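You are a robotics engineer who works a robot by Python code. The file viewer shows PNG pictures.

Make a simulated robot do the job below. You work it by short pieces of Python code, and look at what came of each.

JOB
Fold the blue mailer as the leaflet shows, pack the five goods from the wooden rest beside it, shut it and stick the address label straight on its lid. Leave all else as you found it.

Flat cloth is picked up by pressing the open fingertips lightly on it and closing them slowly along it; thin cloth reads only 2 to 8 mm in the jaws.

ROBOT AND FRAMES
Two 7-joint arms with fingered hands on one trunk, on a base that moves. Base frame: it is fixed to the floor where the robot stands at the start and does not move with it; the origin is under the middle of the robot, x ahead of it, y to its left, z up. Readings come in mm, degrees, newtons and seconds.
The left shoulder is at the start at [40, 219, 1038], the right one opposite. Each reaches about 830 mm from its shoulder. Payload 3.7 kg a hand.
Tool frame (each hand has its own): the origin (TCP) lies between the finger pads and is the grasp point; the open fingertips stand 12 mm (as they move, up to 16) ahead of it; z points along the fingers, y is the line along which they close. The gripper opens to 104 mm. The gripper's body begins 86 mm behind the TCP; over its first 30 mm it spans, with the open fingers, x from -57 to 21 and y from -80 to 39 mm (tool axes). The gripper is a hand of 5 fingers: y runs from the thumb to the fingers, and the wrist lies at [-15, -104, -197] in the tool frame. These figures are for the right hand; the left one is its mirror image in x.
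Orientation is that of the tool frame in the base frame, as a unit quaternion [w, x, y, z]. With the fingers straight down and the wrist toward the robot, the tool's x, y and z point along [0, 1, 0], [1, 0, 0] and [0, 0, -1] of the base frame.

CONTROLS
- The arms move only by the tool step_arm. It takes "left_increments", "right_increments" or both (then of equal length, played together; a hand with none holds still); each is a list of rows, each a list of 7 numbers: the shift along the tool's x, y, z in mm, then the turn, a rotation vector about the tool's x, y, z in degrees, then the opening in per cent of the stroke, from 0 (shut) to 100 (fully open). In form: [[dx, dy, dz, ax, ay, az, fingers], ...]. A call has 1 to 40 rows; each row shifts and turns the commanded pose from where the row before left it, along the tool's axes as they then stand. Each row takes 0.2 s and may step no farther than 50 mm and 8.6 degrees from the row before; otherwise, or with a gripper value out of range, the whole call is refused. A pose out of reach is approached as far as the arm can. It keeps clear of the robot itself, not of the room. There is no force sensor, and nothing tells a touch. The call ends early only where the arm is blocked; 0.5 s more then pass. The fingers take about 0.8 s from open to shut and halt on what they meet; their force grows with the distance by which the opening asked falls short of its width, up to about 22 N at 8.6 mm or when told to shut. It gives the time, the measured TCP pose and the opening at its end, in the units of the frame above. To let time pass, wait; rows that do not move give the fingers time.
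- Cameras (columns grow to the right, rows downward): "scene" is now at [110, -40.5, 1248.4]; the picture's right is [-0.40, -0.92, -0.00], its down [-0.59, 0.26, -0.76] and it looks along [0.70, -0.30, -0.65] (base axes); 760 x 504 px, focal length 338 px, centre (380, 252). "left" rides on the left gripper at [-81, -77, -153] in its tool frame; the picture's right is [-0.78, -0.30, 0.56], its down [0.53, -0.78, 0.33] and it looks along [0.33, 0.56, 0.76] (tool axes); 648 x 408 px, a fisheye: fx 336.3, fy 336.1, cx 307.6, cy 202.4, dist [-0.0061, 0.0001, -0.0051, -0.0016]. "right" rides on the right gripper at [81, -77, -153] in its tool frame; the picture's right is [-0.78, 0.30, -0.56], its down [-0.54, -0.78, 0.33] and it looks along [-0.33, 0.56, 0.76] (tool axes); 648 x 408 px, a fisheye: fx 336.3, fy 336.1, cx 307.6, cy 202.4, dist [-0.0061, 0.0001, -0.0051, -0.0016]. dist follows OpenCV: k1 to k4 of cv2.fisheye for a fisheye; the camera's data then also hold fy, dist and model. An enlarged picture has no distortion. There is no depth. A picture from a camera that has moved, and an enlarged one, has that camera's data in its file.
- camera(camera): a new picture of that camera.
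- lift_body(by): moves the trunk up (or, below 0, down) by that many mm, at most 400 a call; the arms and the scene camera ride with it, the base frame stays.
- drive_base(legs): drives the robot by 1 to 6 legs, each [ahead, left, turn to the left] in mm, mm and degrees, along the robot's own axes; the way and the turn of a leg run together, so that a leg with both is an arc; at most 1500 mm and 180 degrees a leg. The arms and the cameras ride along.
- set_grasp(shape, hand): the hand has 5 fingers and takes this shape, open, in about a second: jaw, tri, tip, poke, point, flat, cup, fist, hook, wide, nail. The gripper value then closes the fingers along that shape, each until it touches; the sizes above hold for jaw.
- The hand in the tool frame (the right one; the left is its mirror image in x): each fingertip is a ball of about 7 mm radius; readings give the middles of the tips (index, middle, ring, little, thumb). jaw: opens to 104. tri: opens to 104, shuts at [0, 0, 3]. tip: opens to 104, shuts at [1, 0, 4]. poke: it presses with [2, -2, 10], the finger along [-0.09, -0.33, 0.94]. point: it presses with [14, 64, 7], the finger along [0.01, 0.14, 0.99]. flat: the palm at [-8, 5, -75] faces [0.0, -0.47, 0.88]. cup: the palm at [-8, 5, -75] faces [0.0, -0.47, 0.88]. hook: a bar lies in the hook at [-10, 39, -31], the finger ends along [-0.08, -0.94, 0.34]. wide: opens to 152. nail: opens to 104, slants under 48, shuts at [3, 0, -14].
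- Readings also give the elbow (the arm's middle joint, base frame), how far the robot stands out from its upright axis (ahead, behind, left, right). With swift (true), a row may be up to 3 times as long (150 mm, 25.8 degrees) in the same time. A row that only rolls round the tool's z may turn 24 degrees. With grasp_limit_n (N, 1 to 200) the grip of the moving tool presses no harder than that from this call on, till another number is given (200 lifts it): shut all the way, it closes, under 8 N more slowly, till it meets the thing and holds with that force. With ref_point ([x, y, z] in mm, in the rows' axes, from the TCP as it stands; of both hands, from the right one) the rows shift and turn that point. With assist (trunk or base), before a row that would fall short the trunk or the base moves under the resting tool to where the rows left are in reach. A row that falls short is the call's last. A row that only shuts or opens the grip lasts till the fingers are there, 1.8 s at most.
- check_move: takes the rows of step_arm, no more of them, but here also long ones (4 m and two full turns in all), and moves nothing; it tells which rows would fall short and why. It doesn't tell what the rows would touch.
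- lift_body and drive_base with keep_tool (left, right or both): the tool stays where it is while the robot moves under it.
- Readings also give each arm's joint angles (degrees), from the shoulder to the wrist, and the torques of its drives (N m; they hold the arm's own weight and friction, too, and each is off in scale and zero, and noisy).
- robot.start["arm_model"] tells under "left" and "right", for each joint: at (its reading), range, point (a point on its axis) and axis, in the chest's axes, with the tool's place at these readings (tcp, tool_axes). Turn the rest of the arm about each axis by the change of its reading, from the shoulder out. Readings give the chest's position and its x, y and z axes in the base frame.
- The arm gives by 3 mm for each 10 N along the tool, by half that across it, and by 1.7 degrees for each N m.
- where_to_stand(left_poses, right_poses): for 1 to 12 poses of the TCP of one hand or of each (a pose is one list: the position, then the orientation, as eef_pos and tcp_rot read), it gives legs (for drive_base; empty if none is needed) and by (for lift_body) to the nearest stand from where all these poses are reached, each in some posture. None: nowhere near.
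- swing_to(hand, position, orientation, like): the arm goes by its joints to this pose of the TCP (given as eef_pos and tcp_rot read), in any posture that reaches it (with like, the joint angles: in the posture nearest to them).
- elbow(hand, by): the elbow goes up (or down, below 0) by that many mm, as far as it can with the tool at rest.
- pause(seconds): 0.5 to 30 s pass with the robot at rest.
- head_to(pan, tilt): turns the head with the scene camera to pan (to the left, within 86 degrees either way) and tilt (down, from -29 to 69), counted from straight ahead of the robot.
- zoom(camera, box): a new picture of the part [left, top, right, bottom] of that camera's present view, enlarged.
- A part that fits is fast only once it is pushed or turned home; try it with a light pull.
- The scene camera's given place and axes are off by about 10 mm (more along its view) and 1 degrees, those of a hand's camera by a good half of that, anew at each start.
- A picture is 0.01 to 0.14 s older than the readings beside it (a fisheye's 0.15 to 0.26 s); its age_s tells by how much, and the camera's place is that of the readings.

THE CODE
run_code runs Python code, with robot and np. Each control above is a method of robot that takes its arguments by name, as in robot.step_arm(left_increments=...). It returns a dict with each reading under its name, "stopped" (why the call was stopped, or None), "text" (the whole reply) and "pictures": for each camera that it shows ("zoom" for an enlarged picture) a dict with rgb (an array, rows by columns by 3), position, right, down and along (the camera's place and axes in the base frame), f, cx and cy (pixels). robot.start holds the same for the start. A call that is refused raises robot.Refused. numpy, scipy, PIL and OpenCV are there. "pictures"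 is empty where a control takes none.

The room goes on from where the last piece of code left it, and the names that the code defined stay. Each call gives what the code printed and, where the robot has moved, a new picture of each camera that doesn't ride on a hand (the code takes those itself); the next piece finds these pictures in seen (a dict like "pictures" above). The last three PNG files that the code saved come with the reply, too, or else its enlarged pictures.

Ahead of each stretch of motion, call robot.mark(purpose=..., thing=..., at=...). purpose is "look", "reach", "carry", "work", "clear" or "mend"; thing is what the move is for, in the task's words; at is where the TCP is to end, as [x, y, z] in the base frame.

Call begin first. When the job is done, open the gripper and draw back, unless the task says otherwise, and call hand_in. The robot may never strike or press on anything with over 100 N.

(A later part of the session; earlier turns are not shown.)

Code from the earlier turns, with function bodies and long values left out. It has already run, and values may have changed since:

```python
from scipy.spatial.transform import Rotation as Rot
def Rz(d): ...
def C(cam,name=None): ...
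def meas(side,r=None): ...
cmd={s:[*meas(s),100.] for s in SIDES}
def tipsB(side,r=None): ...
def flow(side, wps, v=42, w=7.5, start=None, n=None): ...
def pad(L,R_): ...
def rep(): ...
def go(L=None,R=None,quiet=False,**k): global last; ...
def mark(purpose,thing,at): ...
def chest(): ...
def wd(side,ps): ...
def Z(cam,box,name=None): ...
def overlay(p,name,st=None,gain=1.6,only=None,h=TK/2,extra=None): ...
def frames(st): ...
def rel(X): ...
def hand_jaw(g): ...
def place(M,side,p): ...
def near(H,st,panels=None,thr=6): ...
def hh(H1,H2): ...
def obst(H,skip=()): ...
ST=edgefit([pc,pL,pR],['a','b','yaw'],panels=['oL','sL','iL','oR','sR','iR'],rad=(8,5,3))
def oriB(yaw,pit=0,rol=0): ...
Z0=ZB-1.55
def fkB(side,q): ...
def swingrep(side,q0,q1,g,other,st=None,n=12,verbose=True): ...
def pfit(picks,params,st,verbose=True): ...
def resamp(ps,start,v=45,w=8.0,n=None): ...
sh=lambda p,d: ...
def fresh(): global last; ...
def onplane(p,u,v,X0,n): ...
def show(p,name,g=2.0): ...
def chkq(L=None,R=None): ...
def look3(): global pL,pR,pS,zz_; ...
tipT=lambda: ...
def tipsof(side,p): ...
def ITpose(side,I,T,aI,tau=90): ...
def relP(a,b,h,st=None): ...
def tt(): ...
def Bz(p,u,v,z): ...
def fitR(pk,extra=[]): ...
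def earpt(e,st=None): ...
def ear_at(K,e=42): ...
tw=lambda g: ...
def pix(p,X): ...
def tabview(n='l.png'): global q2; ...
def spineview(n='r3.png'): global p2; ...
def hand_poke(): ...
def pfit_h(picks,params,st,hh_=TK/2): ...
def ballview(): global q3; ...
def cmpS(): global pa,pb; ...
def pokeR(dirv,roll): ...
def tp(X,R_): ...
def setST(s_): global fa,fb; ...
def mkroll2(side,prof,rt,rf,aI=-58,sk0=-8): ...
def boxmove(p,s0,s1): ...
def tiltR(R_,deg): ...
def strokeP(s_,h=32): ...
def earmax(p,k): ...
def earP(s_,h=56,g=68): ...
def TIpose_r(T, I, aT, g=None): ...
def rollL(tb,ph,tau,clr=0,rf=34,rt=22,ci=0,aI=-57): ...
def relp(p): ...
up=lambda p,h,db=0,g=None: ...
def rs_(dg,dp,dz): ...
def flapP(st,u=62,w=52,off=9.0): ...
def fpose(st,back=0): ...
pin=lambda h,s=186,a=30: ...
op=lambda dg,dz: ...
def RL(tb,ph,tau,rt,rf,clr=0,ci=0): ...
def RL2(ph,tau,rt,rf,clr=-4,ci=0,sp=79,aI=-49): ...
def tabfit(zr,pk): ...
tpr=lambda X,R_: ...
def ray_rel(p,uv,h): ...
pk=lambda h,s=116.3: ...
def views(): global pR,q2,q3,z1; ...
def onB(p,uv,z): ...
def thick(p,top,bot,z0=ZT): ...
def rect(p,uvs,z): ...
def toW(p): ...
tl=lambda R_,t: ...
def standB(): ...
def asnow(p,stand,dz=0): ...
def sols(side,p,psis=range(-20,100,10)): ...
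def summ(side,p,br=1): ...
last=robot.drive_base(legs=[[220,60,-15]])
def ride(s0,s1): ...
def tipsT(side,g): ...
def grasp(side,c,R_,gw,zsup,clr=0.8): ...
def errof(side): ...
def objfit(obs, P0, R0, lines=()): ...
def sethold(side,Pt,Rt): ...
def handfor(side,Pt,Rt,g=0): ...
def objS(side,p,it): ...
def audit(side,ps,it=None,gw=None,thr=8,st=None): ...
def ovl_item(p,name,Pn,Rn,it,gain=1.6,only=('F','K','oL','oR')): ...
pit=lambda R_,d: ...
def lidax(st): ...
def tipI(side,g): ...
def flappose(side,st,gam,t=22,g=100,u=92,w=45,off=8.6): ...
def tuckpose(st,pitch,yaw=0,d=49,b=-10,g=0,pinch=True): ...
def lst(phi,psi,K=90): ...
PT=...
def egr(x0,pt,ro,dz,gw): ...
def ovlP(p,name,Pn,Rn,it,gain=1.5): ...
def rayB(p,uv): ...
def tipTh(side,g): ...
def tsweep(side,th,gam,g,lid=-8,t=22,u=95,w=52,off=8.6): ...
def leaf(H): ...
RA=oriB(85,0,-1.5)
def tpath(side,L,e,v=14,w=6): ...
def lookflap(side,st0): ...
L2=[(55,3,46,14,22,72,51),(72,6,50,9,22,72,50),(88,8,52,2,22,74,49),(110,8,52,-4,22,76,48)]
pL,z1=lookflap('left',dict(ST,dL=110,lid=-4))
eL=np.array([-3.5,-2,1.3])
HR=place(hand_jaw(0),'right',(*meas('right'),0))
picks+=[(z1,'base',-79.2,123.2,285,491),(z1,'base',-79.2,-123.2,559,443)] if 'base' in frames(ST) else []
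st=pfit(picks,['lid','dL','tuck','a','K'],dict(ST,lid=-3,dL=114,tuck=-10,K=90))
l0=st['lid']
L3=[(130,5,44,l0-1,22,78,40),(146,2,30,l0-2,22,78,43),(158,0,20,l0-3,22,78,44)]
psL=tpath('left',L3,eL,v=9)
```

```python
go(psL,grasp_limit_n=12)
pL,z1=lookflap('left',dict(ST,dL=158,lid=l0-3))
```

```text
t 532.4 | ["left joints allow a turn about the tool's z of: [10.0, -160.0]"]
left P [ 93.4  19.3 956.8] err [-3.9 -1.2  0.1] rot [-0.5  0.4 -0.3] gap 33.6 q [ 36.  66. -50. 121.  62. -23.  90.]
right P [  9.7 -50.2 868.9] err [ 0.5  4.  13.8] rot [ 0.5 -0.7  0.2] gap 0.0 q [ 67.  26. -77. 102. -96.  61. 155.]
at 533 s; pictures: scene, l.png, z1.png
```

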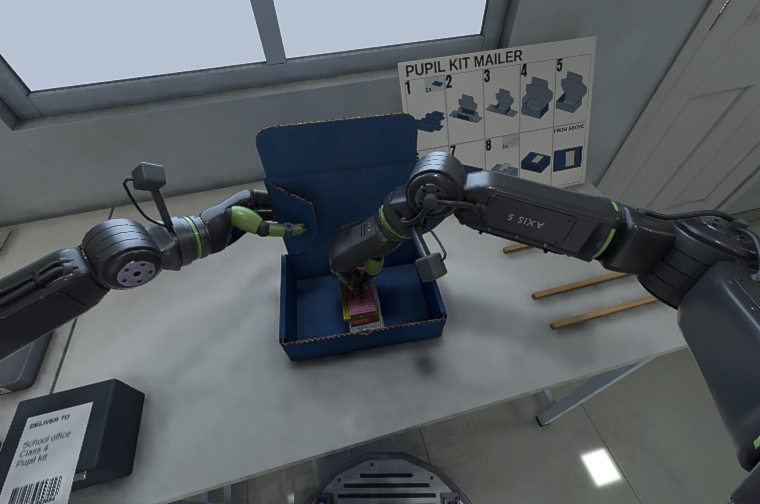

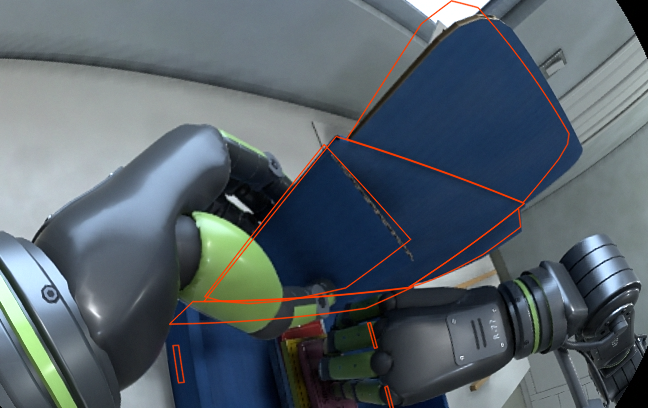

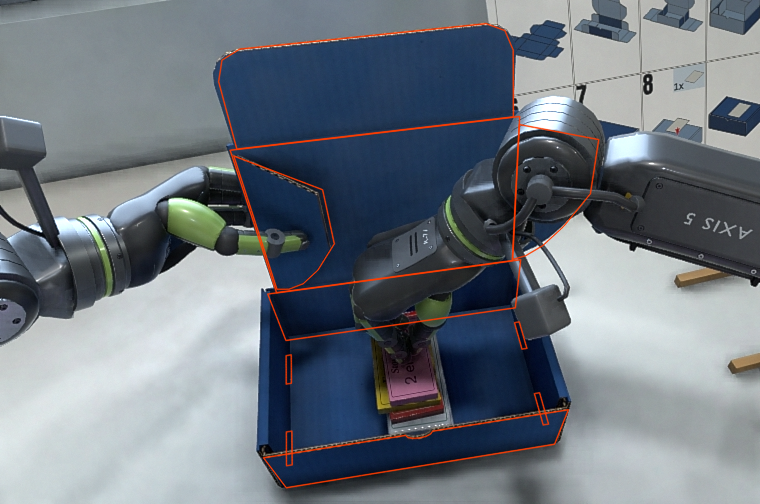

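```python
picks=[(z1,'dL',280.5,180.1,321,194),(z1,'dL',225,180.1,328,249),(z1,'lid',310.5,111.8,228,148),(pL,'dL',280.5,180.1,412,260),(pL,'dL',303.4,111.8,327,147),(pL,'lid',310.5,111.8,336,138)]
st=pfit(picks,['lid','dL'],dict(ST,lid=-6,dL=150)); rep()
mark('clear','left dust flap of the mailer',relP(70,190,160))
ps=[tsweep('left',*x)[0] for x in [(146,2,44,-5,22,78,42),(115,5,58,-5,22,78,42),(85,6,60,-5,22,78,42)]]
ps=[(p[0]-eL,p[1],p[2]) for p in ps]
S_=Rz(ST['yaw'])@[0,1,0]
ps.append((ps[-1][0]+S_*58+[-6,0,6],ps[-1][1],50))
psL=resamp(ps,cmd['left'],v=16,w=6); print(len(psL),chkq(psL))
go(psL)
pL,z1=lookflap('left',dict(ST,dL=77,lid=-3))
```

```text
{'lid': -5.8, 'dL': 152.9} [-2.  2.  2.  1.  1.  1.  0. -4. -1.  1. -0. -1.]
left P [ 93.4  19.3 956.8] err [-3.9 -1.2  0.1] rot [-0.5  0.4 -0.3] gap 33.6 q [ 36.  66. -50. 121.  62. -23.  90.]
right P [  9.7 -50.2 868.9] err [ 0.5  4.  13.8] rot [ 0.5 -0.7  0.2] gap 0.0 q [ 67.  26. -77. 102. -96.  61. 155.]
8 check 8 : every row is in reach
t 535.5 | ["left joints allow a turn about the tool's z of: [0.0, 0.0]"]
left P [102.  129.6 963.5] err [-1.8 -2.1  2.5] rot [-0.3  0.1 -0.3] gap 51.1 q [ 31.  86. -51. 120. 105.  -8.  53.]
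right P [  9.8 -49.9 868.8] err [ 0.5  4.3 13.7] rot [ 0.5 -0.5  0.2] gap 0.0 q [ 67.  26. -77. 102. -96.  61. 155.]
at 536 s; pictures: scene, l.png, z1.png
```

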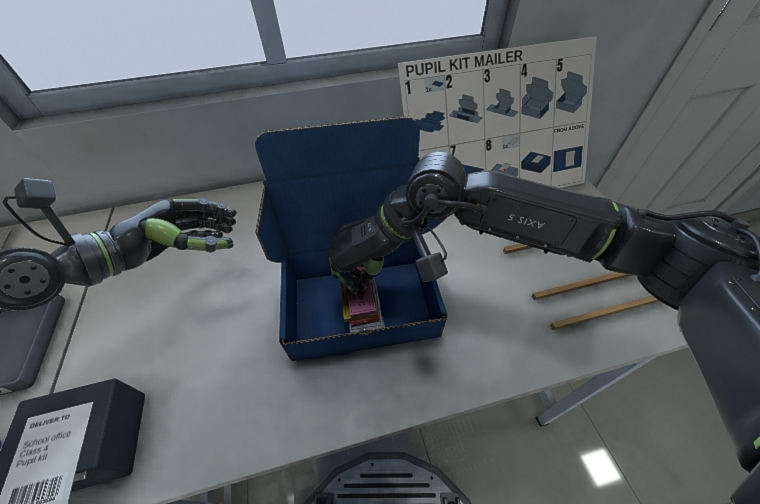

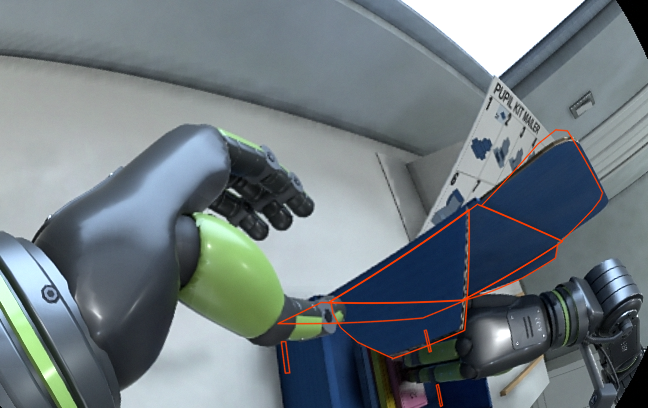

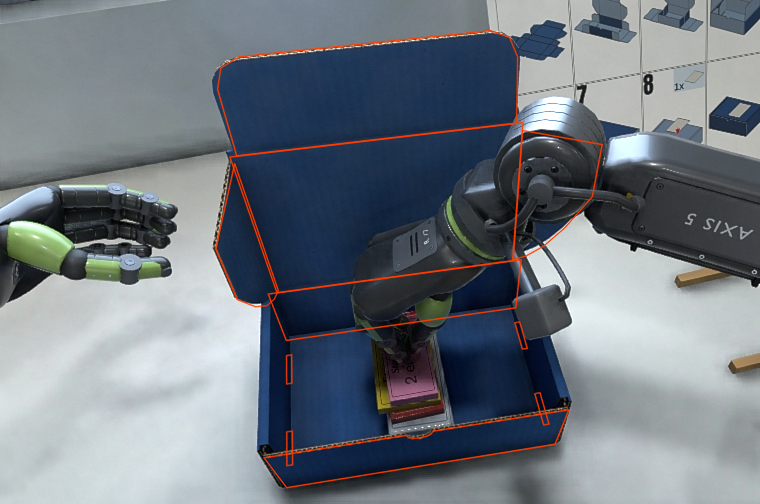

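```python
ST.update(dL=77,lid=-3,tuck=-10)
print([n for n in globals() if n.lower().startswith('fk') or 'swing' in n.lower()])
def fkq(side,q):
    A=robot.start['arm_model'][side]; at_=np.array(A['at']); pt_=np.array(A['point']); ax_=np.array(A['axis']); ax_=ax_/np.linalg.norm(ax_,axis=1)[:,None]
    M=np.eye(3); t=np.zeros(3); J=[]
    for i in range(7):
        J.append(M@pt_[i]+t); Ri=Rot.from_rotvec(ax_[i]*np.radians(q[i]-at_[i])).as_matrix(); t=t+M@(pt_[i]-Ri@pt_[i]); M=M@Ri
    c,Ac=chest(); return c+Ac@(M@np.array(A['tcp'])+t), Ac@M@np.array(A['tool_axes']).T, np.array(J)@Ac.T+c
print(fkq('right',last['right_joint angles'])[0],meas('right')[0])
hT=67.0  # TCP height at contact
for yw,pt,a0 in [(0,0,30),(0,-8,18),(-10,-8,18),(-20,-8,16),(-10,-12,12),(-10,-12,18)]:
    p=(relP(a0,0,hT),oriB(yw,pt),0); H=place(hand_jaw(0),'left',p)
    print(yw,pt,a0,near(H,ST,thr=20)[:3],summ('left',p,-1),(tipsT('left',0)@p[1].T)[:,2].round(1))
```

```text
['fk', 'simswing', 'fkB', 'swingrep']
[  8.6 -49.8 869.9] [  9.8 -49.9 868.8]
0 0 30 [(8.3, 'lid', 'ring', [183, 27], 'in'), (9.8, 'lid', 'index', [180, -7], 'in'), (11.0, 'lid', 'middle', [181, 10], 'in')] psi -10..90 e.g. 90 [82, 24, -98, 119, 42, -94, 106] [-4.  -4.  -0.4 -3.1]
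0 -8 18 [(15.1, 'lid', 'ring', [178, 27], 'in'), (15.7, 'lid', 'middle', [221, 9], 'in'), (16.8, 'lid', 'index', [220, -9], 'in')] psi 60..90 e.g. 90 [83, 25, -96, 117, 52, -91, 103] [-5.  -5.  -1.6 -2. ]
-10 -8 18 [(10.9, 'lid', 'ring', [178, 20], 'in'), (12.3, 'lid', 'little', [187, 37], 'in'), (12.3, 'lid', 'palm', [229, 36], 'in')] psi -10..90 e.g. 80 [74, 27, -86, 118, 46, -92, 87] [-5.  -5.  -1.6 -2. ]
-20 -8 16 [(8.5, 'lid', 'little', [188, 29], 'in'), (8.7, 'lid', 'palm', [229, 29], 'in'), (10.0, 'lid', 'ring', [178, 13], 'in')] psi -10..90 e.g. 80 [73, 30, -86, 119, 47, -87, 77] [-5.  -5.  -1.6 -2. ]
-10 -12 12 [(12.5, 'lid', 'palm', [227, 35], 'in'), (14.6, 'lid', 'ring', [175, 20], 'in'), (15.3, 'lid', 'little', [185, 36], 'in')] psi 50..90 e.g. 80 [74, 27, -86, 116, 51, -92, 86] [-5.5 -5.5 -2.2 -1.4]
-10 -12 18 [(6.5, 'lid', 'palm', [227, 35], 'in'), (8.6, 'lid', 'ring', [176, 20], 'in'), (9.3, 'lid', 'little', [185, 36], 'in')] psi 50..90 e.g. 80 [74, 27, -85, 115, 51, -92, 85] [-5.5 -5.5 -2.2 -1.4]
at 536 s; pictures: none, as the robot has not moved
```

```python
RAL=oriB(-12,-8); ancL=(relP(26,-1,67.5),RAL,0)
HL=place(hand_jaw(0),'left',ancL); print(near(HL,ST,thr=12)[:4])
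LR=[(-25,-22,14,-3,22,80,58),(0,-18,16,-2,22,80,58),(20,-10,24,0,22,80,58),(40,-2,36,0,22,80,57),(60,3,46,0,22,80,55),(85,8,54,-1,22,80,52),(110,8,54,-3,22,80,49),(130,5,44,-4,22,80,47),(146,2,30,-5,22,80,46),(160,0,18,-6,22,80,46)]
for x in LR:
    p,s_=tsweep('right',*x); H=place(hand_jaw(x[2]),'right',p); print(x[0],p[0].round(0),near(H,s_,thr=6)[:3],hh(H,HL),near(HL,s_,thr=15,panels=['dR'])[:1],wd('right',[p]))
SR=-(Rz(ST['yaw'])@[0,1,0])
p0=tsweep('right',*LR[0])[0]; preR=(p0[0]+SR*62+[-12,0,14],p0[1],14)
print(preR[0],summ('right',preR,-1),wd('right',[preR]))
outR=(np.array([-50,-290,1000.]),oriB(85,15),14)
psR=flow('right',[(cmd['right'][0]+[-3,0,55],RA,4),(relP(-30,-110,165),oriB(85,6),10),outR])
pl1=(relP(-12,165,165),Rot.from_rotvec(0.35*Rot.from_matrix(RAL@cmd['left'][1].T).as_rotvec()).as_matrix()@cmd['left'][1],25)
pl0=(cmd['left'][0]+[-45,28,3],Rot.from_rotvec(0.1*Rot.from_matrix(RAL@cmd['left'][1].T).as_rotvec()).as_matrix()@cmd['left'][1],38)
pl2=(relP(-8,60,135),Rot.from_rotvec(0.75*Rot.from_matrix(RAL@cmd['left'][1].T).as_rotvec()).as_matrix()@cmd['left'][1],5)
psL=flow('left',[pl0,pl1,pl2,(relP(16,2,98),RAL,0),(ancL[0]+[-3,0,8]-np.array([-2.5,-1.5,1]),RAL,0)])
(a_,b_),n=pad(psL,psR)
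for p,q in zip(a_,b_):
    H=place(hand_jaw(p[2]),'left',p); H2=place(hand_jaw(q[2]),'right',q); print(p[0].round(0),[x[:3] for x in near(H,ST,thr=20)[:1]],'|',q[0].round(0),[x[:3] for x in near(H2,ST,thr=20)[:1]],hh(H,H2))
print(chkq(psL,psR)); print(summ('right',outR,1))
```

```text
[(2.3, 'lid', 'ring', [179, 18], 'in'), (3.1, 'lid', 'little', [188, 34], 'in'), (3.1, 'lid', 'palm', [230, 33], 'in'), (6.7, 'lid', 'middle', [222, 0], 'in')]
-25 [ 119. -219.  956.] [(-5.5, 'dR', 'thumb', [240, -178], 'out')] (137, 'thumb', 'index') [] [553.]
0 [  95. -227.  958.] [(-2.2, 'dR', 'thumb', [240, -178], 'out')] (136, 'index', 'index') [] [519.]
20 [  76. -226.  957.] [(-0.8, 'dR', 'thumb', [236, -170], 'out')] (132, 'index', 'palm') [] [473.]
40 [  64. -219.  957.] [(-0.8, 'dR', 'thumb', [236, -169], 'out')] (122, 'thumb', 'cam') [] [430.]
60 [  57. -207.  956.] [(-0.8, 'dR', 'thumb', [236, -167], 'out')] (106, 'thumb', 'cam') [] [401.]
85 [  56. -188.  956.] [(-0.8, 'dR', 'thumb', [236, -164], 'out')] (89, 'thumb', 'cam') [] [374.]
110 [  63. -167.  958.] [(-0.8, 'dR', 'thumb', [236, -161], 'out')] (70, 'thumb', 'palm') [] [373.]
130 [  69. -150.  959.] [(-0.8, 'dR', 'thumb', [236, -159], 'out')] (53, 'thumb', 'palm') [] [383.]
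146 [  73. -139.  960.] [(-0.8, 'dR', 'thumb', [236, -158], 'out'), (2.4, 'dR', 'little', [201, -112], 'in'), (2.4, 'lid', 'little', [201, -112], 'out')] (43, 'thumb', 'palm') [] [394.]
160 [  78. -132.  960.] [(-0.9, 'dR', 'thumb', [236, -158], 'out'), (0.8, 'lid', 'middle', [225, -75], 'out'), (1.3, 'lid', 'index', [240, -69], 'out')] (36, 'thumb', 'palm') [] [403.]
[ 101.4 -281.   970.2] psi -10..90 e.g. 30 [52, 26, -17, 54, 100, -92, 7] [562.]
[ 68. 157. 963.] [] | [  8. -54. 898.] [] (166, 'thumb', 'index')
[ 41. 155. 965.] [] | [  1. -61. 925.] [] (166, 'thumb', 'index')
[ 18. 135. 967.] [] | [-15. -93. 945.] [] (179, 'index', 'ring')
[  8. 112. 967.] [] | [ -31. -136.  960.] [] (201, 'index', 'ring')
[  5.  88. 964.] [(-0.3, 'dL', 'index')] | [ -39. -173.  973.] [] (219, 'index', 'ring')
[  4.  61. 956.] [(-10.5, 'dL', 'index')] | [ -45. -210.  984.] [] (234, 'index', 'ring')
[  2.  33. 946.] [(-10.2, 'dL', 'ring')] | [ -49. -249.  994.] [] (233, 'cam', 'index')
[  2.   7. 936.] [(-5.8, 'dL', 'palm')] | [ -50. -290. 1000.] [] (223, 'cam', 'index')
[  7. -22. 924.] [] | [ -50. -290. 1000.] [] (173, 'cam', 'index')
[ 17. -46. 908.] [(18.5, 'lid', 'ring')] | [ -50. -290. 1000.] [] (127, 'cam', 'index')
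[ 29. -52. 877.] [(3.3, 'lid', 'ring')] | [ -50. -290. 1000.] [] (108, 'cam', 'index')
check 11 : every row is in reach
psi 30..90 e.g. 60 [50, 57, -32, 102, -62, 87, 125]
at 536 s; pictures: scene
```

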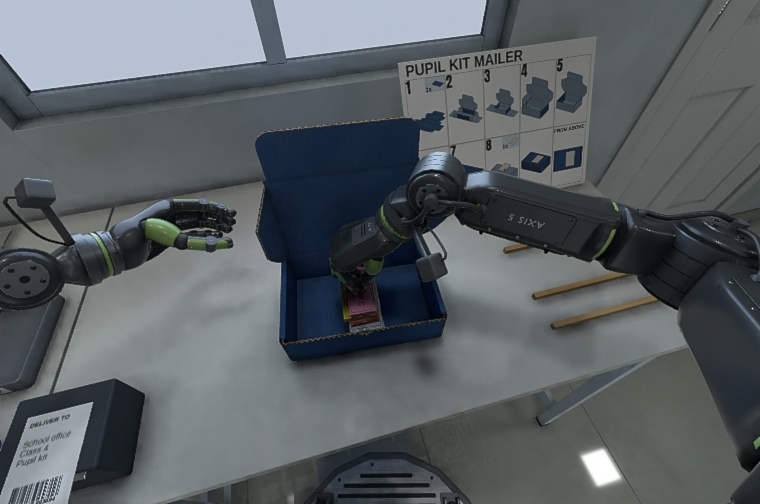

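```python
def sl(R0,R1,f): return Rot.from_rotvec(f*Rot.from_matrix(R1@R0.T).as_rotvec()).as_matrix()@R0
R0=cmd['left'][1]
pl0=(cmd['left'][0]+[-50,26,0],sl(R0,RAL,0.1),34)
pl1=(relP(-42,160,150),sl(R0,RAL,0.36),15)
pl2=(relP(-46,70,128),sl(R0,RAL,0.7),0)
psL=flow('left',[pl0,pl1,pl2,(relP(-8,6,102),sl(R0,RAL,0.95),0),(ancL[0]+[-4,0,8]-np.array([-2.5,-1.5,1]),RAL,0)])
(a_,b_),n=pad(psL,psR)
for p,q in zip(a_,b_):
    H=place(hand_jaw(p[2]),'left',p); H2=place(hand_jaw(q[2]),'right',q); print(p[0].round(0),[x[:3] for x in near(H,ST,thr=25)[:2]],wd('left',[p]),hh(H,H2),obst(H))
print(chkq(psL,psR))
q0=np.array([62,50,-55,102,-62,72,135.]); 
S0=[x for x in sols('right',outR) if x[1][5]>0]; print(S0)
S1=[x for x in sols('right',preR) if x[1][5]<0]; print(S1)
```

```text
[ 67. 155. 961.] [] [314.] (163, 'thumb', 'index') (119, 'table', 'little')
[ 33. 154. 960.] [] [281.] (164, 'thumb', 'index') (122, 'table', 'little')
[ -2. 136. 957.] [] [241.] (177, 'index', 'index') (123, 'table', 'little')
[-22. 114. 952.] [] [213.] (200, 'index', 'index') (123, 'table', 'little')
[-28.  91. 947.] [(24.5, 'dL', 'index')] [203.] (219, 'index', 'index') (121, 'table', 'ring')
[-32.  64. 941.] [(19.2, 'dL', 'middle'), (19.3, 'dL', 'index')] [202.] (234, 'index', 'index') (118, 'table', 'ring')
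[-34.  36. 934.] [(16.0, 'dL', 'ring'), (18.7, 'dL', 'little')] [213.] (237, 'cam', 'index') (114, 'table', 'ring')
[-32.   7. 926.] [(14.0, 'dL', 'palm'), (17.4, 'dL', 'little')] [236.] (227, 'cam', 'index') (109, 'table', 'ring')
[-20. -24. 916.] [] [276.] (175, 'cam', 'index') (102, 'table', 'middle')
[ -2. -44. 903.] [] [316.] (132, 'cam', 'index') (90, 'table', 'middle')
[ 28. -52. 877.] [(4.3, 'lid', 'ring'), (5.1, 'lid', 'little')] [353.] (108, 'cam', 'index') (64, 'table', 'middle')
check 11 : left hand would fall short: row 4, 5, 6, 7 (row 4: joint 4 at its end (1 is at the shoulder); short by 17.0 mm and 4.0 degrees; another posture of the arm reac
[(30, array([ 40,  36,  -4, 102, -79, 109, 133]), 6), (40, array([ 41,  43, -12, 102, -74, 102, 131]), 13), (50, array([ 44,  50, -21, 102, -68,  94, 129]), 21), (60, array([ 50,  57, -32, 102, -62,  87, 125]), 28), (70, array([ 59,  63, -47, 102, -56,  80, 121]), 35), (80, array([ 74,  67, -67, 102, -49,  73, 116]), 42), (90, array([ 93,  68, -92, 102, -41,  68, 110]), 42)]
[(-10, array([  52,    9,   19,   54,   64, -110,    5]), 5), (0, array([  51,   13,   11,   54,   74, -106,    7]), 9), (10, array([  51,   18,    2,   54,   83, -101,    8]), 14), (20, array([ 51,  22,  -7,  54,  92, -96,   8]), 19), (30, array([ 52,  26, -17,  54, 100, -92,   7]), 23), (40, array([ 54,  30, -27,  54, 109, -87,   6]), 28), (50, array([ 56,  34, -37,  54, 118, -83,   4]), 32), (60, array([ 60,  37, -48,  54, 127, -79,   2]), 36), (70, array([ 64,  40, -60,  54, 137, -75,  -2]), 27), (80, array([ 70,  41, -72,  54, 147, -73,  -5]), 17), (90, array([ 75,  42, -85,  54, 157, -70, -10]), 7)]
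at 536 s; pictures: scene
```

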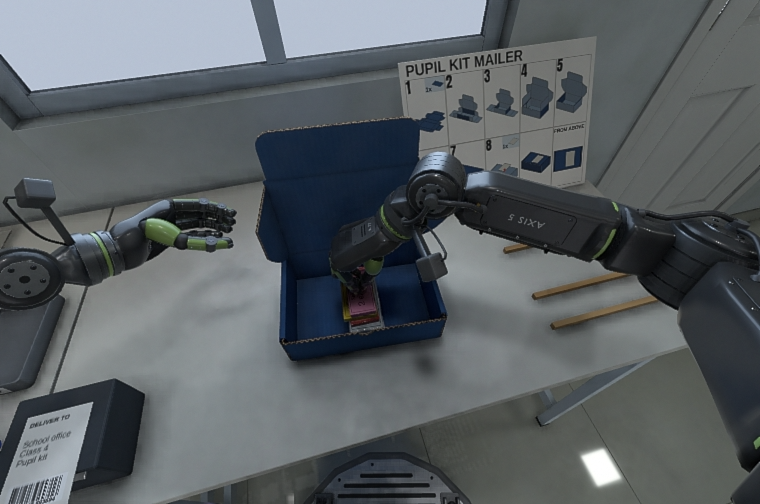

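```python
lidposes=[PT[0],PT[1],PT[2],PT[3],PT[4],PT[5]]
for stand in [(-530,-30,-5.6),(-520,-75,-5.6),(-510,-75,-5.6),(-510,-60,0)]:
    print(stand)
    print(' Rflap',wd('right',[asnow(p,stand) for p in [preR]+[tsweep('right',*x)[0] for x in LR[::3]]]),summ('right',asnow(p0,stand),-1))
    print(' Lanc',wd('left',[asnow(p,stand) for p in psL[3:]]),summ('left',asnow(ancL,stand),-1))
    print(' lid R',wd('right',[asnow(p,stand) for p in lidposes]),' lid L',wd('left',[asnow(p,stand) for p in lidposes]))
print(last['stands out'], last['trunk travel left (down, up)'], chest()[0], standB())
```

```text
(-530, -30, -5.6)
 Rflap [632. 631. 505. 457. 492.] none
 Lanc [383. 373. 368. 369. 381. 408. 439. 476.] psi -10..90 e.g. 40 [53, 9, -46, 85, 28, -91, 33]
 lid R [593. 419. 320. 372. 381. 380.]  lid L [578. 398. 291. 347. 354. 353.]
(-520, -75, -5.6)
 Rflap [607. 610. 484. 442. 479.] psi -20..80 e.g. 30 [71, 11, -27, 15, 101, -78, -7]
 Lanc [385. 371. 361. 357. 363. 385. 413. 449.] psi -10..90 e.g. 50 [54, 20, -51, 92, 36, -89, 37]
 lid R [599. 433. 343. 393. 402. 402.]  lid L [553. 366. 254. 318. 326. 325.]
(-510, -75, -5.6)
 Rflap [598. 600. 474. 433. 469.] psi -20..90 e.g. 30 [65, 14, -26, 29, 99, -77, 0]
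 Lanc [376. 361. 351. 347. 353. 375. 404. 440.] psi -10..90 e.g. 50 [53, 21, -51, 95, 36, -90, 39]
 lid R [590. 425. 337. 388. 398. 397.]  lid L [544. 358. 247. 313. 322. 321.]
(-510, -60, 0)
 Rflap [584. 585. 459. 414. 450.] psi -20..90 e.g. 30 [57, 23, -20, 42, 98, -78, 6]
 Lanc [390. 378. 370. 369. 377. 401. 431. 467.] psi 0..90 e.g. 40 [52, 8, -47, 87, 29, -92, 31]
 lid R [564. 397. 310. 366. 377. 377.]  lid L [570. 386. 275. 334. 341. 340.]
[507.0, 354.0, 603.0, 406.0] [-387.0, 84.0] [-390.3   14.1 1148. ] [-393.2   15.5  -14.5]
at 536 s; pictures: none, as the robot has not moved
```

```python
s0=standB(); tgtS=np.array([-518,-60,0.])
def leg(s0,s1):
    th=s1[2]-s0[2]; d=(Rz(-s0[2])@np.r_[s1[:2]-s0[:2],0]); v=Rz(-th/2)@d
    if abs(th)>0.1: v=v*np.radians(th/2)/np.sin(np.radians(th/2))
    return [float(v[0]),float(v[1]),float(th)]
outR=(np.array([-5,-215,990.]),oriB(85,12),14)
psR=flow('right',[(cmd['right'][0]+[-4,0,58],RA,4),(relP(-22,-90,165),oriB(85,5),10),outR])
for q in psR:
    H2=place(hand_jaw(q[2]),'right',q); print(q[0].round(0),[x[:3] for x in near(H2,ST,thr=30)[:1]])
print(chkq(None,psR),leg(s0,tgtS))
for f in np.linspace(0,1,6):
    s=s0+(tgtS-s0)*f; M=Rz(s[2]-s0[2]); o=[]
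    for sd,p in (('left',cmd['left']),('right',outR)):
        q=(M@(p[0]-np.r_[s0[:2],0])+np.r_[s[:2],0],M@p[1],p[2]); H=place(hand_jaw(q[2]),sd,q); o.append((q[0].round(0),[x[:3] for x in near(H,ST,thr=60)[:1]],obst(H)))
    print(o)
```

```text
[  7. -54. 899.] [(25.1, 'lid', 'little')]
[ -1. -62. 929.] []
[-17. -98. 951.] []
[ -27. -139.  968.] []
[ -21. -176.  981.] []
[  -5. -215.  990.] [(26.6, 'dR', 'little')]
check 6 : every row is in reach [-114.58611388537409, -90.80451082492802, 14.450866445473244]
[(array([104., 132., 961.]), [(53.1, 'dL', 'thumb')], (115, 'table', 'little')), (array([  -5., -215.,  990.]), [(26.6, 'dR', 'little')], (135, 'leaflet', 'little'))]
[(array([ 72., 141., 961.]), [(52.8, 'dL', 'thumb')], (113, 'disp', 'wrist')), (array([ -19., -210.,  990.]), [(41.4, 'dR', 'little')], (149, 'leaflet', 'palm'))]
[(array([ 40., 151., 961.]), [], (102, 'disp', 'palm')), (array([ -34., -205.,  990.]), [(57.5, 'dR', 'little')], (164, 'leaflet', 'palm'))]
[(array([  6., 160., 961.]), [], (89, 'disp', 'palm')), (array([ -50., -199.,  990.]), [], (176, 'table', 'thumb'))]
[(array([-29., 169., 961.]), [], (77, 'disp', 'palm')), (array([ -67., -193.,  990.]), [], (176, 'table', 'thumb'))]
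[(array([-66., 177., 961.]), [], (72, 'disp', 'palm')), (array([ -85., -186.,  990.]), [], (176, 'table', 'thumb'))]
at 536 s; pictures: scene
```

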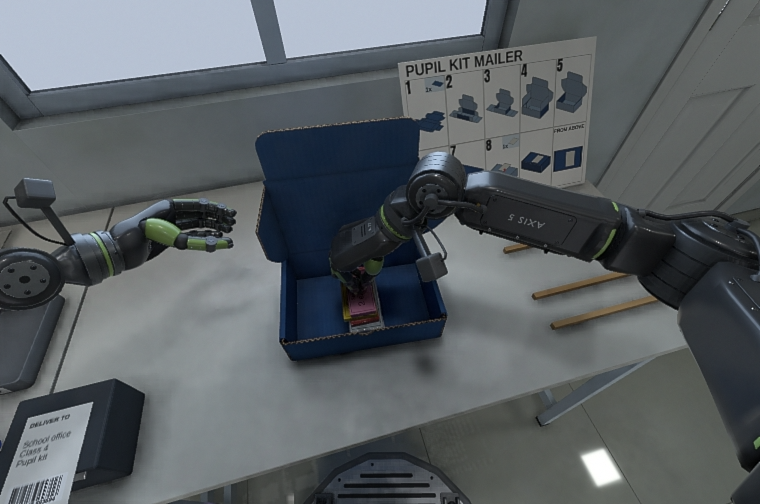

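```python
outR=(np.array([-12,-265,998.]),oriB(85,14),14)
psR=flow('right',[(cmd['right'][0]+[-4,0,58],RA,4),(relP(-22,-95,165),oriB(85,5),10),outR])
mark('reach','right dust flap of the mailer',preR[0])
go(None,psR,quiet=True)
s0=standB()
last=robot.drive_base(legs=[leg(s0,tgtS)]); print(last['stopped'],last['t'])
s1=standB(); print(s1); ride(s0,s1); rep(); print(chest()[0])
```

```text
None 540.0
[-521.7  -63.6   -0.7]
left P [-69.1 170.3 962.5] err [-2.4  2.5  1.5] rot [-0.3  0.1 -0. ] gap 51.1 q [ 30.  87. -51. 120. 105.  -8.  53.]
right P [ -85.8 -238.2 1002.8] err [-1.2  6.8  4.8] rot [ 0.3 -0.   0.5] gap 14.1 q [ 67.  56. -54.  97. -58.  78. 124.]
[-519.8  -61.2 1147. ]
at 540 s; pictures: scene
```

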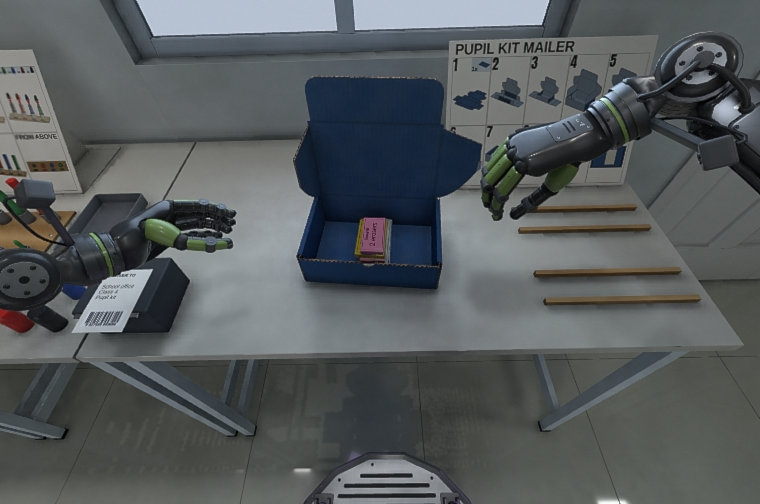

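```python
z1=Z('scene',[225,60,555,300]); overlay(z1,'z1.png',ST,gain=1.5,only=['lid','tuck','dL','dR','K','F','oL','oR'])
pR=C('right'); overlay(pR,'r.png',ST,gain=1.5,only=['lid','tuck','dL','dR','K','F'])
pL=C('left'); overlay(pL,'l.png',ST,gain=1.5,only=['lid','tuck','dL','dR','K','F'])
S1=[x for x in sols('right',preR) if x[1][5]<0]; print(wd('right',[preR,p0]),S1[3:7])
q0=np.array(last['right_joint angles'])
HLn=place(hand_jaw(50),'left',(*meas('left'),50))
swingrep('right',q0,S1[4][1].astype(float),14,HLn)
```

```text
[597. 598.] [(10, array([ 61,  21,   0,  33,  80, -90,   1]), 25), (20, array([ 62,  24,  -9,  33,  90, -87,   1]), 28), (30, array([ 62,  27, -19,  33,  99, -85,   1]), 30), (40, array([ 64,  29, -30,  33, 109, -82,   0]), 31)]
0.0 [ -87. -238. 1004.] (111.4, 'dR', 'little') (189, 'table', 'thumb') 362
0.08 [ -36. -199. 1075.] (87.3, 'tuck', 'little') (175, 'leaflet', 'little') 352
0.17 [  22. -195. 1155.] (86.1, 'tuck', 'thumb') (141, 'leaflet', 'little') 396
0.25 [  83. -228. 1224.] (123.4, 'tuck', 'thumb') (133, 'leaflet', 'thumb') 473
0.33 [ 142. -288. 1265.] (193.9, 'tuck', 'thumb') (135, 'leaflet', 'thumb') 514
0.42 [ 193. -360. 1267.]  (123, 'leaflet', 'thumb') 537
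0.5 [ 232. -423. 1230.]  (89, 'leaflet', 'thumb') 566
0.58 [ 253. -461. 1164.]  (34, 'leaflet', 'thumb') 591
0.67 [ 255. -464. 1087.]  (-12, 'leaflet', 'thumb') 604
0.75 [ 237. -433. 1019.]  (-16, 'leaflet', 'palm') 606
0.83 [ 203. -381.  976.] (169.6, 'dR', 'thumb') (-14, 'leaflet', 'palm') 576
0.92 [ 157. -325.  964.] (100.9, 'dR', 'thumb') (-10, 'leaflet', 'palm') 510
1.0 [ 105. -281.  979.] (39.6, 'dR', 'thumb') (20, 'leaflet', 'middle') 456
at 540 s; pictures: z1.png, r.png, l.png
```

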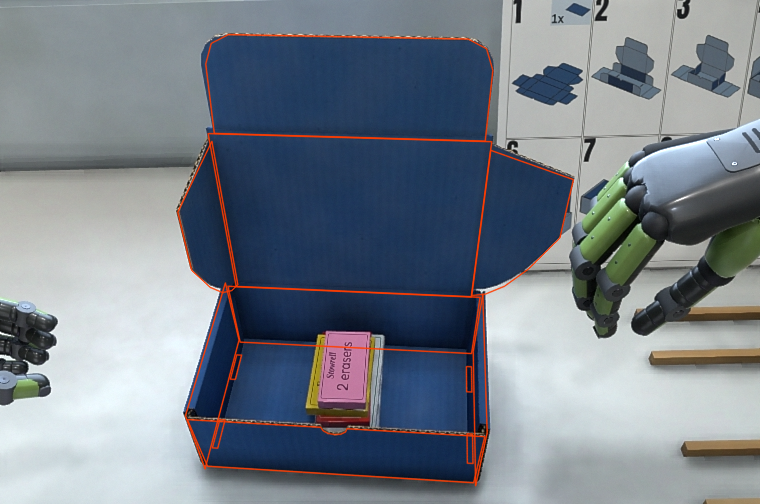

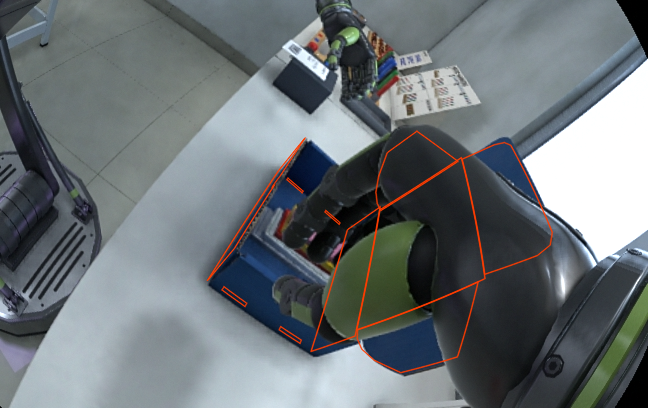

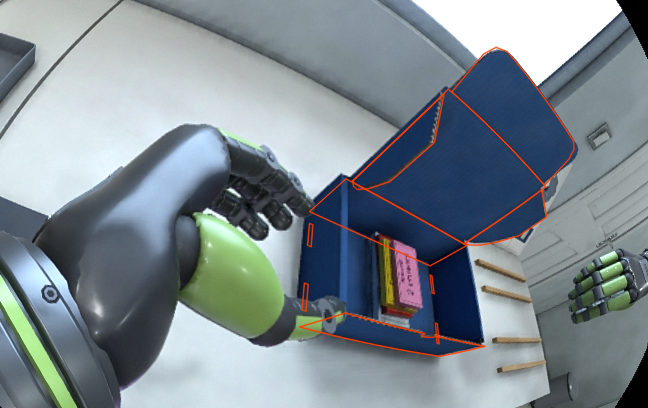

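```python
for tg_,Rr in [((-70,-320,985),sl(preR[1],oriB(30,20),0.35)),((-60,-300,985),preR[1]),((-40,-320,985),sl(preR[1],oriB(40,50),0.5))]:
    p=(np.array(tg_,float),Rr,14); S1=[x for x in sols('right',p) if x[1][5]<0]
    for psi,q,m in S1:
        if psi in (40,60,80):
            out=[];dev=[]
            for f in np.linspace(0,1,13):
                P,R=fkB('right',q0+(q-q0)*f); H=place(hand_jaw(14),'right',(P,R,14)); nr=near(H,ST,thr=200)
                out.append((nr[0][0] if nr else 200,leaf(H)[0],obst(H,skip=('leaflet',))[0]))
                a=meas('right')[0]; d=p[0]-a; t=np.clip((P-a)@d/(d@d),0,1); dev.append(np.linalg.norm(P-a-t*d))
            print(tg_,psi,q,np.min(out,axis=0),round(max(dev)))
```

```text
(-70, -320, 985) 40 [ 21  46   6 103  93 -81  17] [ 99.2 196.  143. ] 288
(-70, -320, 985) 60 [ 21  61  -8 103 106 -65  14] [104.3 198.  138. ] 253
(-70, -320, 985) 80 [ 37  75 -36 103 122 -50   6] [103.6 204.  141. ] 230
(-60, -300, 985) 40 [ 24  43   0  90 107 -81  24] [ 74.9 154.  125. ] 281
(-60, -300, 985) 60 [ 27  57 -17  90 122 -68  18] [ 85. 157. 116.] 251
(-60, -300, 985) 80 [ 42  68 -46  90 141 -57   7] [ 86.5 157.  104. ] 227
(-40, -320, 985) 40 [ 14  44   9 105  94 -64  -1] [ 94.2 202.  155. ] 262
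(-40, -320, 985) 60 [ 13  59  -4 105 108 -48  -5] [ 94.7 205.  151. ] 228
(-40, -320, 985) 80 [ 23  74 -26 105 128 -34 -17] [100.7 210.  151. ] 208
at 540 s; pictures: none, as the robot has not moved
```

```python
def evalsw(side,q0,q,g=14,st=None):
    out=[];dev=[];a=fkB(side,q0)[0]; b,Rb=fkB(side,q); L=0; pv=a; zs=[]
    for f in np.linspace(0,1,13):
        P,R=fkB(side,q0+(q-q0)*f); H=place(hand_jaw(g),side,(P,R,g)); nr=near(H,st or ST,thr=200)
        out.append((nr[0][0] if nr else 200,leaf(H)[0],obst(H,skip=('leaflet',))[0])); d=b-a; t=np.clip((P-a)@d/(d@d),0,1); dev.append(np.linalg.norm(P-a-t*d)); L+=np.linalg.norm(P-pv); pv=P
    return b,Rb,np.min(out,axis=0),max(dev),L
res_=[]
rng=np.random.default_rng(0)
for i in range(260):
    q=np.array([rng.uniform(5,55),rng.uniform(35,70),rng.uniform(-60,5),rng.uniform(65,115),rng.uniform(70,125),rng.uniform(-70,-25),rng.uniform(-10,45)])
    b,Rb=fkB('right',q)
    if not(-80<b[0]<110 and -460<b[1]<-270 and 950<b[2]<1120): continue
    b,Rb,cl,dev,L=evalsw('right',q0,q)
    ang=np.degrees(Rot.from_matrix(Rb.T@preR[1]).magnitude())
    res_.append((round(L+np.linalg.norm(b-preR[0])+3*ang),round(dev),cl.round(0).tolist(),b.round(0).tolist(),round(ang),q.round(0).tolist()))
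for r in sorted([r for r in res_ if r[1]<185])[:8]: print(r)
print(len(res_))
```

```text
(770, 181, [85.0, 237.0, 189.0], [14.0, -304.0, 1050.0], 45, [26.0, 61.0, -14.0, 112.0, 76.0, -37.0, 41.0])
28
at 540 s; pictures: none, as the robot has not moved
```

```python
from scipy.optimize import minimize
def cheap(q):
    Ps=np.array([fkB('right',q0+(q-q0)*f)[0] for f in np.linspace(0,1,9)]); a,b=Ps[0],Ps[-1]; d=b-a; t=np.clip((Ps-a)@d/(d@d),0,1); dev=np.linalg.norm(Ps-a-t[:,None]*d,axis=1).max()
    Rb=fkB('right',q)[1]; ang=np.degrees(Rot.from_matrix(Rb.T@preR[1]).magnitude())
    return np.linalg.norm(np.diff(Ps,axis=0),axis=1).sum()+np.linalg.norm(b-preR[0])+2*ang+6*max(0,dev-160)+8*max(0,q[5]+30)+3*max(0,b[0]-70)+3*max(0,b[1]+310)
so=minimize(cheap,np.array([26,61,-14,112,76,-37,41.]),method='Nelder-Mead',options=dict(maxfev=1200,xatol=0.5,fatol=0.5))
qS=so.x; b,Rb,cl,dev,L=evalsw('right',q0,qS); print(qS.round(0),b.round(0),cl,dev,L,np.degrees(Rot.from_matrix(Rb.T@preR[1]).magnitude()))
swingrep('right',q0,qS,14,HLn,n=8)
```

```text
[ -3. 110. -23. 139. -30. -30. 196.] [ -86. -314. 1030.] [105.5 297.  176. ] 5.377639318498844 88.31453089507868 49.434707865405365
0.0 [ -87. -238. 1004.] (111.4, 'dR', 'little') (189, 'table', 'thumb') 362
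0.12 [ -90. -239. 1000.] (107.0, 'dR', 'little') (183, 'table', 'thumb') 366
0.25 [ -90. -246. 1002.] (105.5, 'dR', 'little') (185, 'table', 'thumb') 378
0.38 [ -88. -258. 1008.] (113.1, 'dR', 'little') (190, 'table', 'thumb') 392
0.5 [ -85. -272. 1015.] (123.6, 'dR', 'ring') (190, 'rails', 'little') 410
0.62 [ -83. -286. 1022.] (136.2, 'dR', 'ring') (186, 'rails', 'little') 429
0.75 [ -81. -299. 1028.] (144.9, 'dR', 'middle') (183, 'rails', 'little') 442
0.88 [ -82. -308. 1031.] (150.6, 'dR', 'index') (180, 'rails', 'little') 448
1.0 [ -86. -314. 1030.] (157.2, 'dR', 'index') (176, 'rails', 'little') 452
at 540 s; pictures: none, as the robot has not moved
```

```python
so=minimize(cheap,np.array([26,61,-14,112,76,-37,41.]),method='Powell',bounds=[(10,70),(35,68),(-60,5),(60,120),(70,130),(-80,-28),(-20,70)],options=dict(maxfev=1500,xtol=0.5))
qS=so.x; b,Rb,cl,dev,L=evalsw('right',q0,qS); print(qS.round(0),b.round(0),cl,dev,L,np.degrees(Rot.from_matrix(Rb.T@preR[1]).magnitude()))
swingrep('right',q0,qS,14,HLn,n=8)
```

```text
[ 28.  61. -14. 112.  70. -34.  70.] [  27. -310. 1092.] [105.9 251.  189. ] 162.71428578324728 485.9337728554859 42.10531529165677
0.0 [ -87. -238. 1004.] (111.4, 'dR', 'little') (189, 'table', 'thumb') 362
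0.12 [ -83. -191. 1065.] (124.8, 'tuck', 'little') (212, 'leaflet', 'wrist') 338
0.25 [ -67. -177. 1133.] (129.2, 'tuck', 'little') (210, 'leaflet', 'little') 356
0.38 [ -39. -193. 1191.] (145.9, 'tuck', 'little') (200, 'leaflet', 'little') 400
0.5 [  -4. -229. 1222.] (157.2, 'tuck', 'thumb') (184, 'leaflet', 'little') 449
0.62 [  29. -270. 1222.] (160.3, 'tuck', 'thumb') (155, 'leaflet', 'little') 488
0.75 [  51. -301. 1192.] (157.9, 'tuck', 'thumb') (119, 'leaflet', 'little') 506
0.88 [  52. -315. 1143.] (143.6, 'dR', 'thumb') (106, 'leaflet', 'ring') 501
1.0 [  27. -310. 1092.] (105.9, 'dR', 'ring') (128, 'leaflet', 'ring') 476
at 540 s; pictures: none, as the robot has not moved
```

```python
pos,quat=toW((b,Rb,14))
last=robot.swing_to(hand='right',position=pos,orientation=quat,like=[float(x) for x in qS]); print(last['stopped'],last['t'])
cmd['right']=[b,Rb,14]; rep()
R0=cmd['left'][1]
psL=flow('left',[(relP(-62,130,145),sl(R0,RAL,0.4),18),(relP(-48,60,125),sl(R0,RAL,0.74),0),(relP(-8,6,102),sl(R0,RAL,0.96),0),(ancL[0]+[-4,0,8]-np.array([-2.5,-1.5,1]),RAL,0)])
eR=np.array([-1.5,3,4.5])
psR=flow('right',[(preR[0]-eR+[0,0,12],sl(Rb,preR[1],0.85),14),(p0[0]-eR+SR*20+[4,0,3],p0[1],14),(p0[0]-eR+[4,0,0],p0[1],14)],n=len(psL))
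(a_,b_),n=pad(psL,psR)
for p,q in zip(a_,b_):
    H=place(hand_jaw(p[2]),'left',p); H2=place(hand_jaw(q[2]),'right',q); print(p[0].round(0),[x[:3] for x in near(H,ST,thr=25)[:2]],'|',q[0].round(0),[x[:3] for x in near(H2,ST,thr=30)[:1]],leaf(H2),wd('right',[q]))
print(chkq(psL,psR))
```

```text
None 543.4
left P [-69.1 170.3 962.8] err [-2.4  2.5  1.8] rot [-0.3  0.1 -0. ] gap 51.1 q [ 31.  87. -51. 120. 105.  -8.  53.]
right P [  28.2 -310.3 1090.7] err [ 0.7 -0.3 -0.8] rot [0.2 0.3 0. ] gap 14.1 q [ 39.  72. -33. 113.  69. -23.  80.]
[-60. 148. 959.] [] | [  37. -310. 1075.] [] (233, 'ring') [397.]
[-54. 128. 956.] [] | [  46. -308. 1060.] [] (215, 'little') [421.]
[-49. 109. 952.] [] | [  55. -306. 1045.] [] (197, 'little') [446.]
[-45.  89. 948.] [] | [  64. -304. 1031.] [] (179, 'little') [471.]
[-43.  69. 943.] [] | [  74. -300. 1017.] [] (161, 'little') [496.]
[-41.  50. 938.] [] | [  83. -296. 1004.] [] (142, 'little') [521.]
[-40.  30. 932.] [(24.7, 'dL', 'ring')] | [  93. -291.  991.] [] (124, 'little') [546.]
[-36.   7. 925.] [(21.6, 'dL', 'palm'), (24.9, 'dL', 'little')] | [ 102. -285.  979.] [] (106, 'little') [571.]
[-23. -22. 916.] [] | [ 113. -270.  966.] [] (88, 'little') [590.]
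[ -3. -43. 904.] [] | [ 122. -246.  956.] [(28.9, 'dR', 'thumb')] (73, 'little') [605.]
[ 28. -52. 877.] [(4.3, 'lid', 'ring'), (5.1, 'lid', 'little')] | [ 125. -222.  952.] [(27.0, 'dR', 'thumb')] (68, 'little') [604.]
check 11 : every row is in reach
at 543 s; pictures: scene
```

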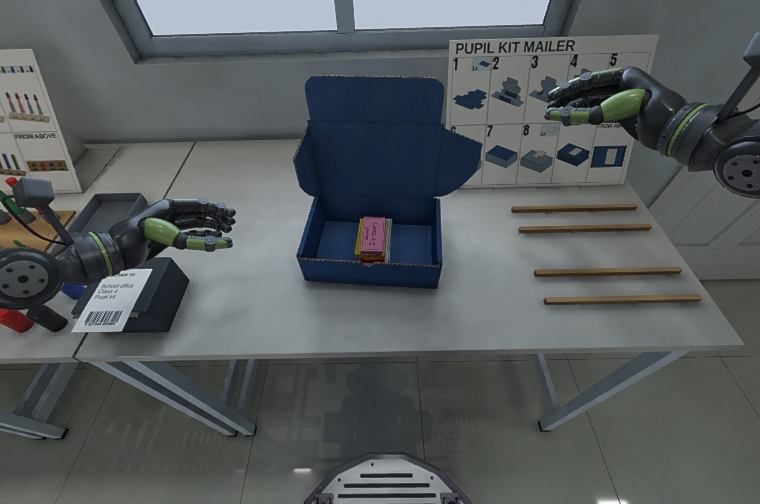

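```python
p0=tsweep('right',-14,-20,14,-3,22,80,58)[0]
psR=flow('right',[(preR[0]-eR+[-8,0,14],sl(Rb,p0[1],0.85),14),(p0[0]-eR+SR*24+[4,0,3],p0[1],14),(p0[0]-eR+[2,0,0],p0[1],14)],n=len(psL))
for q in psR[-4:]:
    H2=place(hand_jaw(q[2]),'right',q); print(q[0].round(0),[x[:3] for x in near(H2,ST,thr=30)[:1]])
go(psL,psR)
print(np.array([rel(x) for x in tipsB('left')]).round(1)-[0,0,Z0])
pR=C('right'); overlay(pR,'r.png',ST,gain=1.5,only=['lid','tuck','dL','dR','K','F'])
```

```text
[  94. -285.  981.] []
[ 105. -272.  966.] []
[ 112. -251.  955.] [(21.2, 'dR', 'thumb')]
[ 113. -227.  952.] [(15.2, 'dR', 'thumb')]
t 546.6 | ["left joints allow a turn about the tool's z of: [100.0, -100.0]", "right joints allow a turn about the tool's z of: [60.0, -20.0]"]
left P [ 25.8 -50.  879.7] err [-2.6  1.9  2.9] rot [-0.1 -0.1 -0.1] gap 0.2 q [ 72.  20. -75.  88.  52. -78.  48.]
right P [ 114.3 -227.3  952.8] err [ 1.7 -0.1  0.5] rot [0.1 0.2 0. ] gap 14.1 q [ 60.  29. -39.  43. 115. -70.   5.]
[[23.5 -5.2 73. ]
 [26.2 12.4 74.1]
 [30.1 27.3 76.8]
 [38.4 42.  88.9]
 [18.6  3.4 75.1]]
at 547 s; pictures: scene, r.png
```

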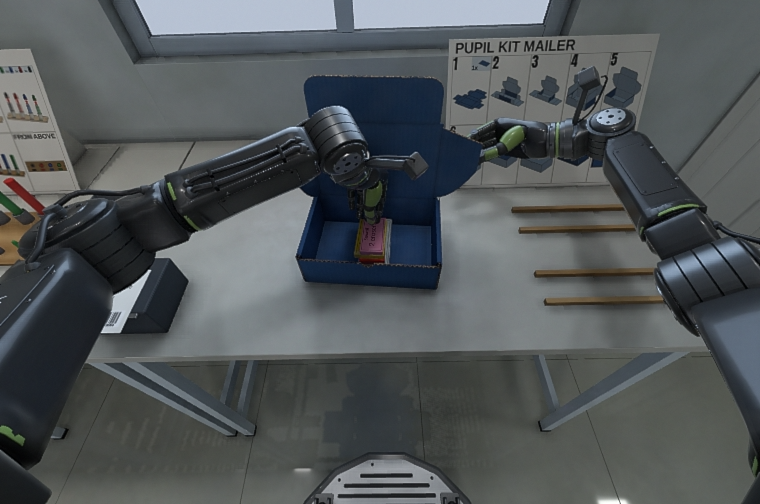

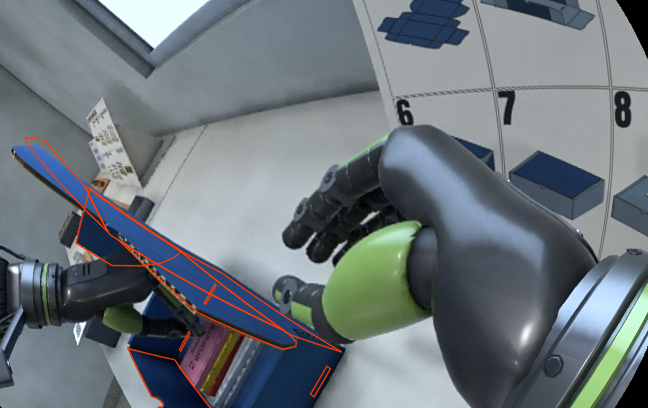

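```python
mark('work','right dust flap of the mailer (left hand steadies the box)',tsweep('right',*LR[-1])[0][0])
eR=np.array([1,0.5,1.5])
PL=cmd['left'][0].copy()
psL=[(PL+[4,-4,-8],RAL,0),(PL+[5,-5,-15],RAL,0)]
psR=tpath('right',[(4,-16,16,-3,22,80,59)],eR,v=10)
go(psL,psR)
print(np.array([rel(x) for x in tipsB('left')]).round(1)-[0,0,Z0])
```

```text
t 547.6 | ["left joints allow a turn about the tool's z of: [90.0, -100.0]", "right joints allow a turn about the tool's z of: [80.0, -40.0]"]
left P [ 32.3 -55.7 868. ] err [-1.2  1.2  6.2] rot [-0.3 -0.2 -0.1] gap 0.2 q [ 71.  18. -76.  85.  50. -76.  48.]
right P [  90.  -229.5  957.3] err [-0.9 -0.5  1.2] rot [0.1 0.2 0.2] gap 15.6 q [ 54.  37. -40.  60. 115. -60.  15.]
[[ 28.3 -10.3  61. ]
 [ 33.2   7.4  62.5]
 [ 37.1  22.3  65. ]
 [ 45.3  37.   77. ]
 [ 25.6  -1.6  63.5]]
at 548 s; pictures: scene
```

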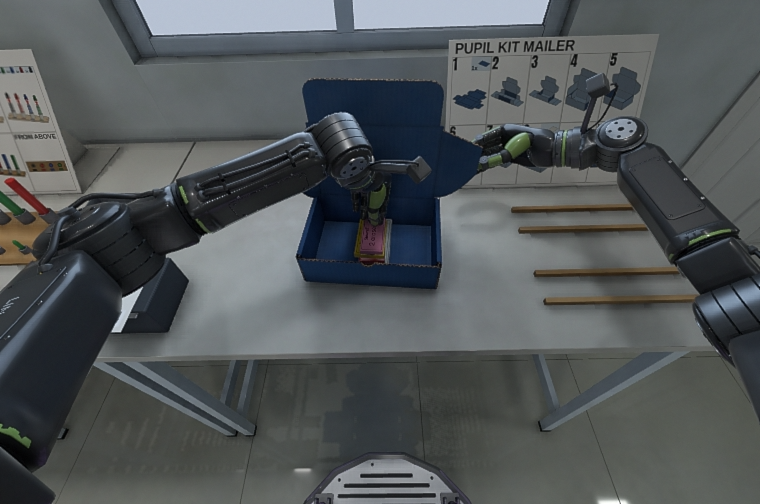

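```python
eR=np.array([-0.9,-0.3,1.5])
LR=[(20,-10,24,1,22,78,58),(40,-2,36,2,22,78,57),(60,3,46,2,22,78,55),(85,8,54,0,22,78,52),(110,8,54,-2,22,78,48)]
psR=tpath('right',LR,eR,v=12); print(len(psR))
go([(cmd['left'][0]+[0,0,-3.5],RAL,0)],psR)
pR=C('right'); st=dict(ST,dR=110,lid=-2); overlay(pR,'r.png',st,gain=1.5,only=['lid','tuck','dL','dR','K','F'])
z1=Z('scene',[255,60,555,300]); overlay(z1,'z1.png',st,gain=1.5,only=['lid','tuck','dL','dR','K','F'])
```

```text
8
t 549.7 | ["left joints allow a turn about the tool's z of: [90.0, -100.0]", "right joints allow a turn about the tool's z of: [140.0, -20.0]"]
left P [ 32.7 -55.8 867.6] err [-0.8  1.1  9.3] rot [-0.5 -0.5 -0.3] gap 0.2 q [ 71.  18. -76.  84.  50. -75.  47.]
right P [  61.5 -168.4  953.8] err [-1.9 -1.6  0.1] rot [0.1 0.  0.1] gap 57.8 q [ 47.  47. -52. 100.  61. -31.  85.]
at 550 s; pictures: scene, r.png, z1.png
```

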